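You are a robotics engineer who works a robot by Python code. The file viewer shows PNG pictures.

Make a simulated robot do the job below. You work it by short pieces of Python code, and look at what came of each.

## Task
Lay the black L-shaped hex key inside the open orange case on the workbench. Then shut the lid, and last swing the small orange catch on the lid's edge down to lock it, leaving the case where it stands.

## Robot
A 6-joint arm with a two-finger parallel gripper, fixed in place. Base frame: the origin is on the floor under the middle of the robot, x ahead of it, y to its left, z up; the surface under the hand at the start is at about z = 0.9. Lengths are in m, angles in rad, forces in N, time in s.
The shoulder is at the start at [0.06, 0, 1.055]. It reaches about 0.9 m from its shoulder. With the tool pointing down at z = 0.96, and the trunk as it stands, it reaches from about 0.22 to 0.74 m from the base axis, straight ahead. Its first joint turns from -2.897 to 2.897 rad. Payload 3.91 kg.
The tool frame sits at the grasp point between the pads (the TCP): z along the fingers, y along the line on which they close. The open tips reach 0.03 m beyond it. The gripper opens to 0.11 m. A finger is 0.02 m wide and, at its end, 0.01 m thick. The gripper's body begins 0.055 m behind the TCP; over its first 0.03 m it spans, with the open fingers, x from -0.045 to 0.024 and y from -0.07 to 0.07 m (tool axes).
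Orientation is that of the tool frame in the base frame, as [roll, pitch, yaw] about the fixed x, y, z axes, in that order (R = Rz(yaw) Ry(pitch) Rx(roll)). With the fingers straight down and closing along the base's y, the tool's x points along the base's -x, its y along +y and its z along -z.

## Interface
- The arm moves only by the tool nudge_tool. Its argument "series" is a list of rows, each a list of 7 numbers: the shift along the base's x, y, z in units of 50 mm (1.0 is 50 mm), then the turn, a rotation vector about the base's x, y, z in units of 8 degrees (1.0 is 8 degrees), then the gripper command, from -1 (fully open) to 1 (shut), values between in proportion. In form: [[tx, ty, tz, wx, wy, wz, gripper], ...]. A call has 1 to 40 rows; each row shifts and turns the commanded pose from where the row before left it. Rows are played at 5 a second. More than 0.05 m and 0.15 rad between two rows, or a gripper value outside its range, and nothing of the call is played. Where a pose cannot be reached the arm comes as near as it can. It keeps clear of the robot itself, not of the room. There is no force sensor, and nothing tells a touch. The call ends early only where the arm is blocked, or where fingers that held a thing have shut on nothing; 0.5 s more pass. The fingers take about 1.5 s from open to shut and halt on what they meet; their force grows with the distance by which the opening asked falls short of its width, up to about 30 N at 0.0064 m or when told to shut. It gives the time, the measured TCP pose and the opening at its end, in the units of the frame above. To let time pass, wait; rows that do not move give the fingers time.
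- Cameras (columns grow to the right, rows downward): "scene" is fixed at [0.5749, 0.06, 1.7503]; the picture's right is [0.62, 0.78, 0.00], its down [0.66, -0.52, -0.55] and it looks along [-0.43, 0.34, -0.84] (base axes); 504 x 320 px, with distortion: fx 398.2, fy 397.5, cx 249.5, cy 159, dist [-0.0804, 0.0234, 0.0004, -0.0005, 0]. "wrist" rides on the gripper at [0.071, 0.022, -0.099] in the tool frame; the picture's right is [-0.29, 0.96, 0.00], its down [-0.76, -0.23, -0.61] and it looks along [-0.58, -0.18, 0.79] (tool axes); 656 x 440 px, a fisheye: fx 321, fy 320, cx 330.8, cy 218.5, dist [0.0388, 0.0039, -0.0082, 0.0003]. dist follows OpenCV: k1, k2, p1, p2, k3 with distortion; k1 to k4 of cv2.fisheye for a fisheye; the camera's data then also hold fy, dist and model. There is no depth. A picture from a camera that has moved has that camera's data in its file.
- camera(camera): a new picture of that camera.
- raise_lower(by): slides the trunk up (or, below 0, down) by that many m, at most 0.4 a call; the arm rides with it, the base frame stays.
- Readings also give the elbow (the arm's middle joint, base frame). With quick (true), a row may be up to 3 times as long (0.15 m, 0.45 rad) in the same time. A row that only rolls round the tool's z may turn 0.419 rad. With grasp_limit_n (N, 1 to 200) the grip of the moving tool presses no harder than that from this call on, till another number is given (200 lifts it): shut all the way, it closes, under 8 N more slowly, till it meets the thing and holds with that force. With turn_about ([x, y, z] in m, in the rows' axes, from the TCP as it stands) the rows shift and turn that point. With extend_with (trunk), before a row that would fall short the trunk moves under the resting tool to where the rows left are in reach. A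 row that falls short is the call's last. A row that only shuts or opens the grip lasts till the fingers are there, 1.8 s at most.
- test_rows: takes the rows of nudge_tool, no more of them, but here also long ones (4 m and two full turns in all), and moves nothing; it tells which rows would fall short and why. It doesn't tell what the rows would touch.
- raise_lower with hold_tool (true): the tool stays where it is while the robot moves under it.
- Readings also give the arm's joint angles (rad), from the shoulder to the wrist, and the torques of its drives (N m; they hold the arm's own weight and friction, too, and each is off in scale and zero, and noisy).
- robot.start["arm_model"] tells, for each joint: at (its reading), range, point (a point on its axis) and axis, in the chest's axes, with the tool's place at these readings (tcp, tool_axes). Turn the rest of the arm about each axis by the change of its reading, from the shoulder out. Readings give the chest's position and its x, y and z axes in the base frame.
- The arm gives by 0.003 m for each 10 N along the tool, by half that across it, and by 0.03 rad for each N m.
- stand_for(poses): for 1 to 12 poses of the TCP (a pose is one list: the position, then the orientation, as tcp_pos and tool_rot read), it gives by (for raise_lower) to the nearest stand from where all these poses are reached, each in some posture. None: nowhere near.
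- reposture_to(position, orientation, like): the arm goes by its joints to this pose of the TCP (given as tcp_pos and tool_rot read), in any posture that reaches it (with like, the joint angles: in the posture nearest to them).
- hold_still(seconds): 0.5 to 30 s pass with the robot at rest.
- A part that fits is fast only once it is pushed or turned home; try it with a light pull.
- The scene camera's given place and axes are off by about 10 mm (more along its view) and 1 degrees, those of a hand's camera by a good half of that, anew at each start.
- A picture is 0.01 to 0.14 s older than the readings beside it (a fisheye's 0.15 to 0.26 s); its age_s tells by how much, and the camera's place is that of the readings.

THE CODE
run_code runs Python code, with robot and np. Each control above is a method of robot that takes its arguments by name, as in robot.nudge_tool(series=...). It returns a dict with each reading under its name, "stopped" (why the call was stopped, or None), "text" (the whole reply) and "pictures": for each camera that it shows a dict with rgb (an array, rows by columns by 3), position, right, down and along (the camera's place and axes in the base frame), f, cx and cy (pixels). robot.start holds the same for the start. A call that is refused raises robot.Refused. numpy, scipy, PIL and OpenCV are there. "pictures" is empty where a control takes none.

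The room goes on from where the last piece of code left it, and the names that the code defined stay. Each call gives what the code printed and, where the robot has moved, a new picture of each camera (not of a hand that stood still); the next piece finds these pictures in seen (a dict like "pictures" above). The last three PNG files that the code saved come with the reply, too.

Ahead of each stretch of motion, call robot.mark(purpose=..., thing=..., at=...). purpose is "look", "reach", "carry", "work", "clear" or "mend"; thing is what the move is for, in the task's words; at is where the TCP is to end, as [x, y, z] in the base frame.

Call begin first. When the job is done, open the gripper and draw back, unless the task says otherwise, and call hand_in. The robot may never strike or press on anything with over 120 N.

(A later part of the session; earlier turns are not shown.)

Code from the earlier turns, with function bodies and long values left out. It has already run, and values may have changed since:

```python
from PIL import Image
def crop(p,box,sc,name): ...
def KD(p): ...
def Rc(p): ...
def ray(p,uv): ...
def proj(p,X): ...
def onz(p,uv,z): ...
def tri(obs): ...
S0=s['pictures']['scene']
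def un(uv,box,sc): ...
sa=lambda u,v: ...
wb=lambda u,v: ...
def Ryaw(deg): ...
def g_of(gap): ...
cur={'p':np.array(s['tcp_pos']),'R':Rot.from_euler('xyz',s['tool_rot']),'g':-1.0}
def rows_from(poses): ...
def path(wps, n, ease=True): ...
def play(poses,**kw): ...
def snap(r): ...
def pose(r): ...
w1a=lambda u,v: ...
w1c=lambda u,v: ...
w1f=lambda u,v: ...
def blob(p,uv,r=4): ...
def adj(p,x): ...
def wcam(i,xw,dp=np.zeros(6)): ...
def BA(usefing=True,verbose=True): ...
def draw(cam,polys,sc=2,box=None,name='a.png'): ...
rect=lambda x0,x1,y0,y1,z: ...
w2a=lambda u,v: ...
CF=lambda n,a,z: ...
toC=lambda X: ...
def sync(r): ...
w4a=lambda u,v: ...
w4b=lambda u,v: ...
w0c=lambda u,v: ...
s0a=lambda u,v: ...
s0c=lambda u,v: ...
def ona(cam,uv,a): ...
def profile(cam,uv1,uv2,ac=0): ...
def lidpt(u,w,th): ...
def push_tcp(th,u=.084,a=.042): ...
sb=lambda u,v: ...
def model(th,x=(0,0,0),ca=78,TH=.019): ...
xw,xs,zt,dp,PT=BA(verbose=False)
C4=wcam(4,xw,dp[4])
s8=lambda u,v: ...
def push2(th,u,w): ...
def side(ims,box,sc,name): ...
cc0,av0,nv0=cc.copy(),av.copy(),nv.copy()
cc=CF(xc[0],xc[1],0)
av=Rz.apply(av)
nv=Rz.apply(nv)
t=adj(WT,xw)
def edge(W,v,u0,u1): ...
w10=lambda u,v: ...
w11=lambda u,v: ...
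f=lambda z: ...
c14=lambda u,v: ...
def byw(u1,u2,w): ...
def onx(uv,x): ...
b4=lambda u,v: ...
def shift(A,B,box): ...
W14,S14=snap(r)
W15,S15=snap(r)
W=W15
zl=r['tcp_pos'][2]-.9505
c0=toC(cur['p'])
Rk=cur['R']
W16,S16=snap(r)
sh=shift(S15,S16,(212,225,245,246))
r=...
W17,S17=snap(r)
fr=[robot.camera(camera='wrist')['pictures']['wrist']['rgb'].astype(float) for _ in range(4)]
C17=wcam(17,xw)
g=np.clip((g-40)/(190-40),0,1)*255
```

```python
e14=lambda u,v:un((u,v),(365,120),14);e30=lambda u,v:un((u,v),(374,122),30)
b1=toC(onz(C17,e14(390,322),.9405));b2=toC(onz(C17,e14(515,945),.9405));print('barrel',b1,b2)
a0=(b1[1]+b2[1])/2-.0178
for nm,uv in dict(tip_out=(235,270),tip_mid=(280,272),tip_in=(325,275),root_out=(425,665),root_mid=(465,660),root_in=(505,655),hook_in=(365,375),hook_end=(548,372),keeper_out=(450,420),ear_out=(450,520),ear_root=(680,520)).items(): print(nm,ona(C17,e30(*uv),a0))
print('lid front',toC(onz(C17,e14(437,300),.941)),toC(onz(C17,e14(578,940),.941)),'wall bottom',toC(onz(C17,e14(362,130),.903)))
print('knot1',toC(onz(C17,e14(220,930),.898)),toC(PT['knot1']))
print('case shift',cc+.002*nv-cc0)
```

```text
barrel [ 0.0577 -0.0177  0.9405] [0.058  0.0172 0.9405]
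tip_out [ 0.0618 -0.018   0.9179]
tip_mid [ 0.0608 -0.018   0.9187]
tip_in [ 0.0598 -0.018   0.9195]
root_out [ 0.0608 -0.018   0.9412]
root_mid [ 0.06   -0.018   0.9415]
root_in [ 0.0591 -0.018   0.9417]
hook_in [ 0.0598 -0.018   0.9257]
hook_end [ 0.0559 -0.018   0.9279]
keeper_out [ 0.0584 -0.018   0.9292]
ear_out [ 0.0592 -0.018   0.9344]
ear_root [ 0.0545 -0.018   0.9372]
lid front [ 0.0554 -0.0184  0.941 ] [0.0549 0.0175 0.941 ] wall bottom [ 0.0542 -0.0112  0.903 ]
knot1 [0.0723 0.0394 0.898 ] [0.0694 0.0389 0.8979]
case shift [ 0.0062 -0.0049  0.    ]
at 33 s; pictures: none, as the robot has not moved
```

```python
lin=(C17['rgb'].astype(float)/255)**2.2
def sil(v,u0,u1,ch=2):
    b=lin[v,u0:u1,ch];m=(b[:2].mean()+np.sort(b)[:4].mean())/2;i=np.where(np.diff(np.sign(b-m)))[0][0];return u0+i+(m-b[i])/(b[i+1]-b[i])
for v in range(132,189,2):
    uc=int(381+(v-131)*14/57);u=sil(v,uc-4,uc+8);print(v,round(u,2),toC(onz(C17,(u,v),.918))[:2],toC(onz(C17,(u,v),.941))[:2])
for v in (40,70,100,205,225,240):
    uc=int(proj(C17,CF(.0545,toC(onz(C17,(390,v),.903))[1],.903))[0,0]);u=sil(v,uc-6,uc+8);print('wall',v,toC(onz(C17,(u,v),.903)))
for v in (40,100,160,200): print('back',toC(onz(C17,(edge(C17,v,528,552),v),.949)))
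Image.fromarray(C17['rgb'][120:200,365:425,2]).resize((840,1120),Image.BICUBIC).save('a.png')
cc_,av_,nv_=cc,av,nv;cc,av,nv=cc0,av0,nv0
for nm,uv,a in [('root_in',(425,225),-.0175),('root_out',(445,210),-.0175),('plate_in',(630,345),-.0175),('plate_out',(640,312),-.0175),('tip_out',(798,398),-.0175),('tip_in',(775,428),-.0175),('hook1',(603,368),-.0175),('hook2',(664,407),-.0175),('hook3',(722,378),-.0175),('barrel_a',(325,240),-.0175),('barrel_b',(420,245),-.0175),('pin',(370,240),-.0175)]: print(nm,ona(C4,w4a(*uv),a))
cc,av,nv=cc_,av_,nv_
```

```text
132 381.01 [ 0.0622 -0.017 ] [ 0.0632 -0.0269]
134 381.46 [ 0.0623 -0.0154] [ 0.0632 -0.0255]
136 381.8 [ 0.0624 -0.0139] [ 0.0633 -0.0241]
138 382.43 [ 0.0623 -0.0122] [ 0.0632 -0.0227]
140 383.14 [ 0.0621 -0.0106] [ 0.0631 -0.0212]
142 384.13 [ 0.0617 -0.0089] [ 0.0628 -0.0197]
144 384.7 [ 0.0617 -0.0072] [ 0.0627 -0.0182]
146 385.03 [ 0.0618 -0.0056] [ 0.0628 -0.0168]
148 385.55 [ 0.0617 -0.004 ] [ 0.0628 -0.0153]
150 385.88 [ 0.0618 -0.0023] [ 0.0629 -0.0138]
152 386.54 [ 0.0617 -0.0006] [ 0.0627 -0.0123]
154 387.31 [0.0615 0.0011] [ 0.0625 -0.0108]
156 387.57 [0.0616 0.0028] [ 0.0627 -0.0093]
158 387.83 [0.0618 0.0045] [ 0.0628 -0.0078]
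160 388.43 [0.0617 0.0062] [ 0.0627 -0.0063]
162 388.81 [0.0617 0.0079] [ 0.0628 -0.0047]
164 389.33 [0.0617 0.0097] [ 0.0627 -0.0032]
166 389.6 [0.0618 0.0114] [ 0.0628 -0.0016]
168 390.27 [0.0617 0.0132] [ 0.0627 -0.    ]
170 390.51 [0.0618 0.0149] [0.0628 0.0015]
172 390.83 [0.0619 0.0167] [0.0629 0.0031]
174 391.15 [0.062  0.0185] [0.063  0.0047]
176 391.66 [0.062  0.0203] [0.063  0.0063]
178 392.26 [0.0618 0.0222] [0.0629 0.008 ]
180 392.95 [0.0617 0.0241] [0.0627 0.0097]
182 393.44 [0.0616 0.0259] [0.0627 0.0113]
184 393.83 [0.0617 0.0278] [0.0627 0.013 ]
186 394.5 [0.0615 0.0297] [0.0625 0.0147]
188 395.28 [0.0612 0.0317] [0.0623 0.0165]
wall 40 [ 0.0544 -0.0791  0.903 ]
wall 70 [ 0.0544 -0.0574  0.903 ]
wall 100 [ 0.0545 -0.0346  0.903 ]
wall 205 [0.0564 0.061  0.903 ]
wall 225 [0.0544 0.0848 0.903 ]
wall 240 [0.0537 0.1041 0.903 ]
back [-0.0444 -0.0674  0.949 ]
back [-0.0444 -0.0286  0.949 ]
back [-0.0445  0.0161  0.949 ]
back [-0.0447  0.0515  0.949 ]
root_in [-0.0995 -0.0175  1.022 ]
root_out [-0.1017 -0.0175  1.021 ]
plate_in [-0.1008 -0.0175  1.0346]
plate_out [-0.1036 -0.0175  1.0323]
tip_out [-0.1054 -0.0175  1.0407]
tip_in [-0.1021 -0.0175  1.0423]
hook1 [-0.0979 -0.0175  1.0357]
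hook2 [-0.0982 -0.0175  1.0392]
hook3 [-0.103  -0.0175  1.0382]
barrel_a [-0.0937 -0.0175  1.0217]
barrel_b [-0.0978 -0.0175  1.0236]
pin [-0.0958 -0.0175  1.0224]
at 33 s; pictures: a.png
```

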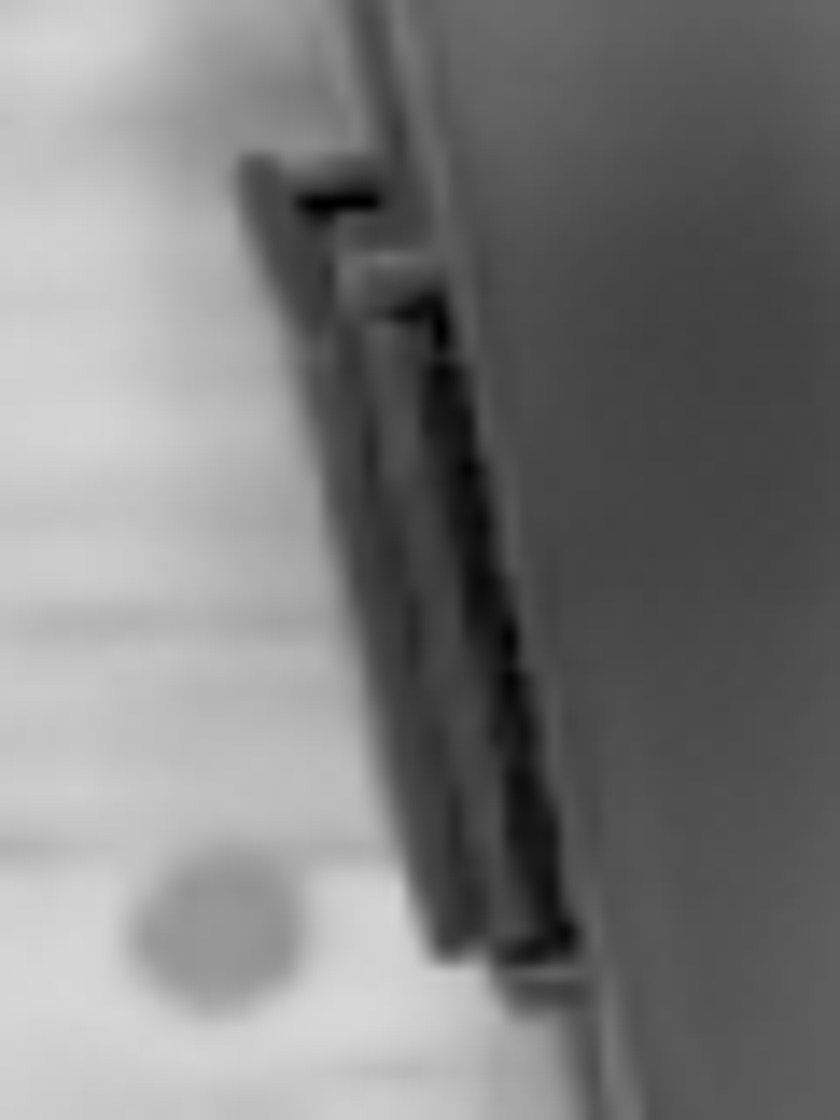

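```python
sync(r)
P=path([(CF(.05,-.025,1.14),cur['R'],-1)],7)
robot.mark(purpose='clear',thing='orange case',at=[float(v) for v in P[-1][0]])
r=play(P)
W18,S18=snap(r)
crop(S18,(200,160,320,255),8,'a.png');side([S0,S18],(180,0,504,320),2,'b.png')
```

```text
time_s: 35.7
tcp_pos: [0.2991, 0.2796, 1.1388]
tool_rot: [3.141, -0.003, -2.076]
finger_gap: 0.1098
joint angles: [-0.862, 0.187, 0.0, 1.515, 0.002, 1.44, -0.204]
joint torques: [0.36, -10.51, 0.04, -7.47, 0.15, 0.02, -0.1]
elbow: [0.0841, 0.0289, 1.4197]
joints allow a turn about the tool's z of: [3.142, -2.793]
trunk travel left (down, up): [-0.495, 0.095]
chest position: [-0.0006, 0.0012, 1.0552]
chest axes: [[1.0, 0.0, -0.0002], [0.0, 1.0, -0.001], [0.0002, 0.001, 1.0]]
stopped None cmd [0.2972 0.2798 1.14  ] err [ 0.0019 -0.0002 -0.0012] [-0.0018  0.001   0.    ]
at 36 s; pictures: scene, wrist, a.png, b.png
```

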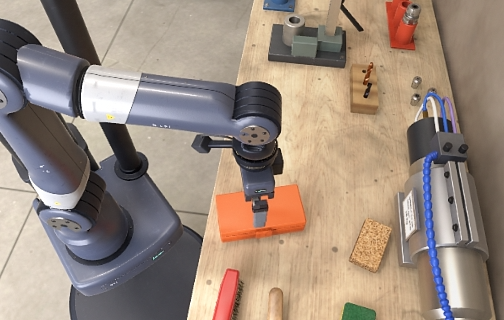

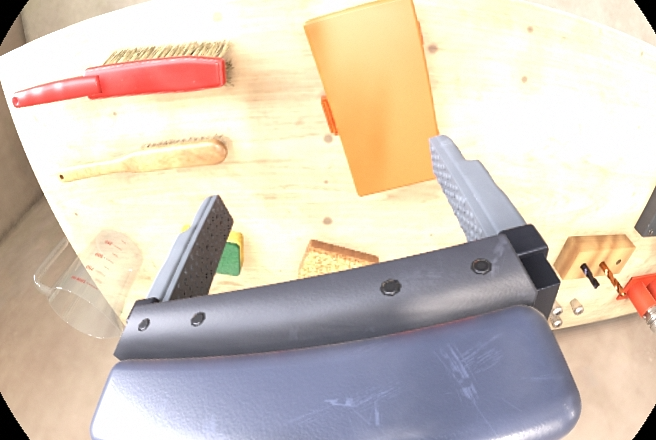

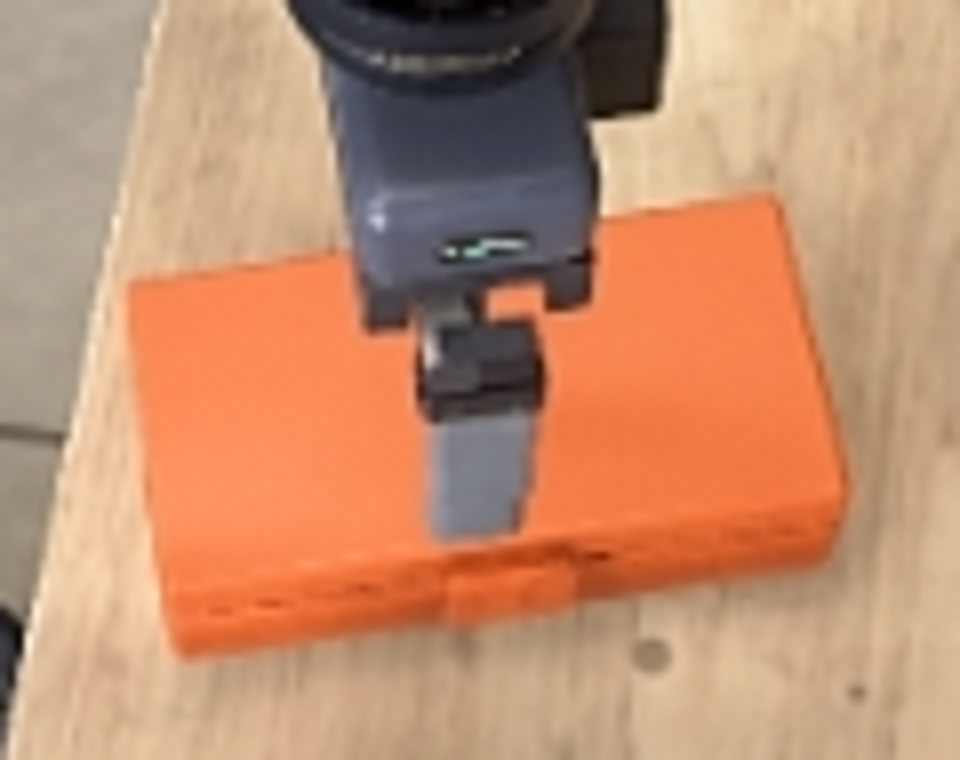

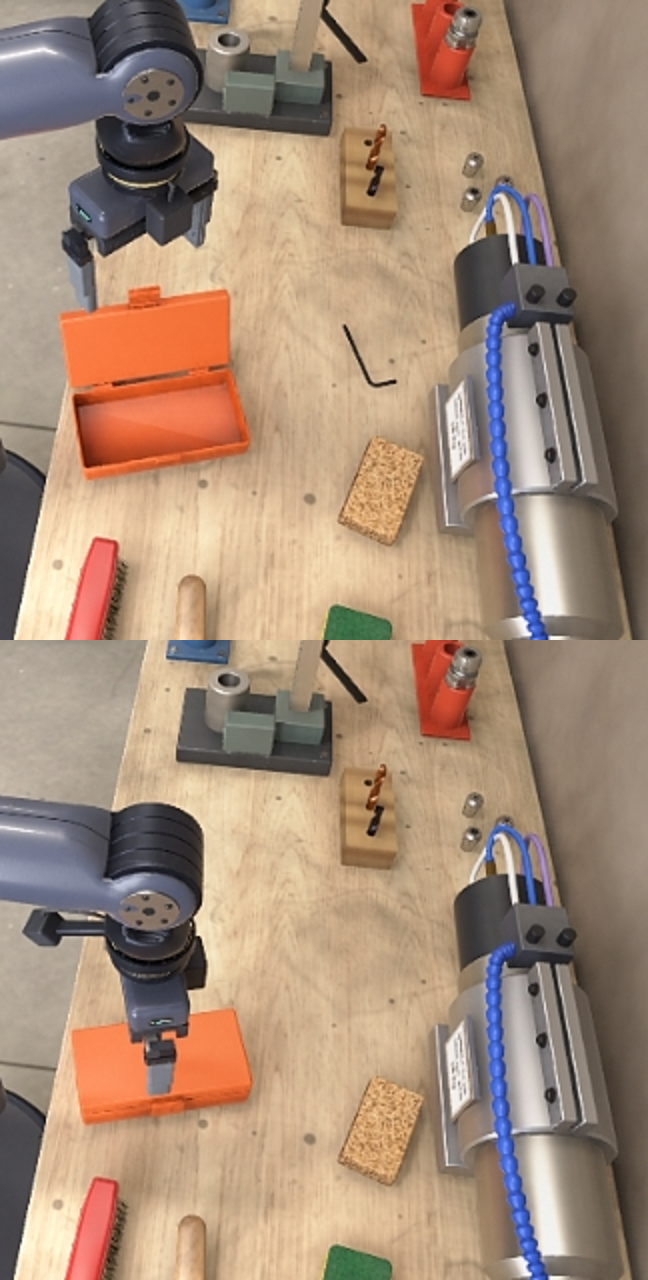

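Request:
hand_in()

```text
Handed in.
```

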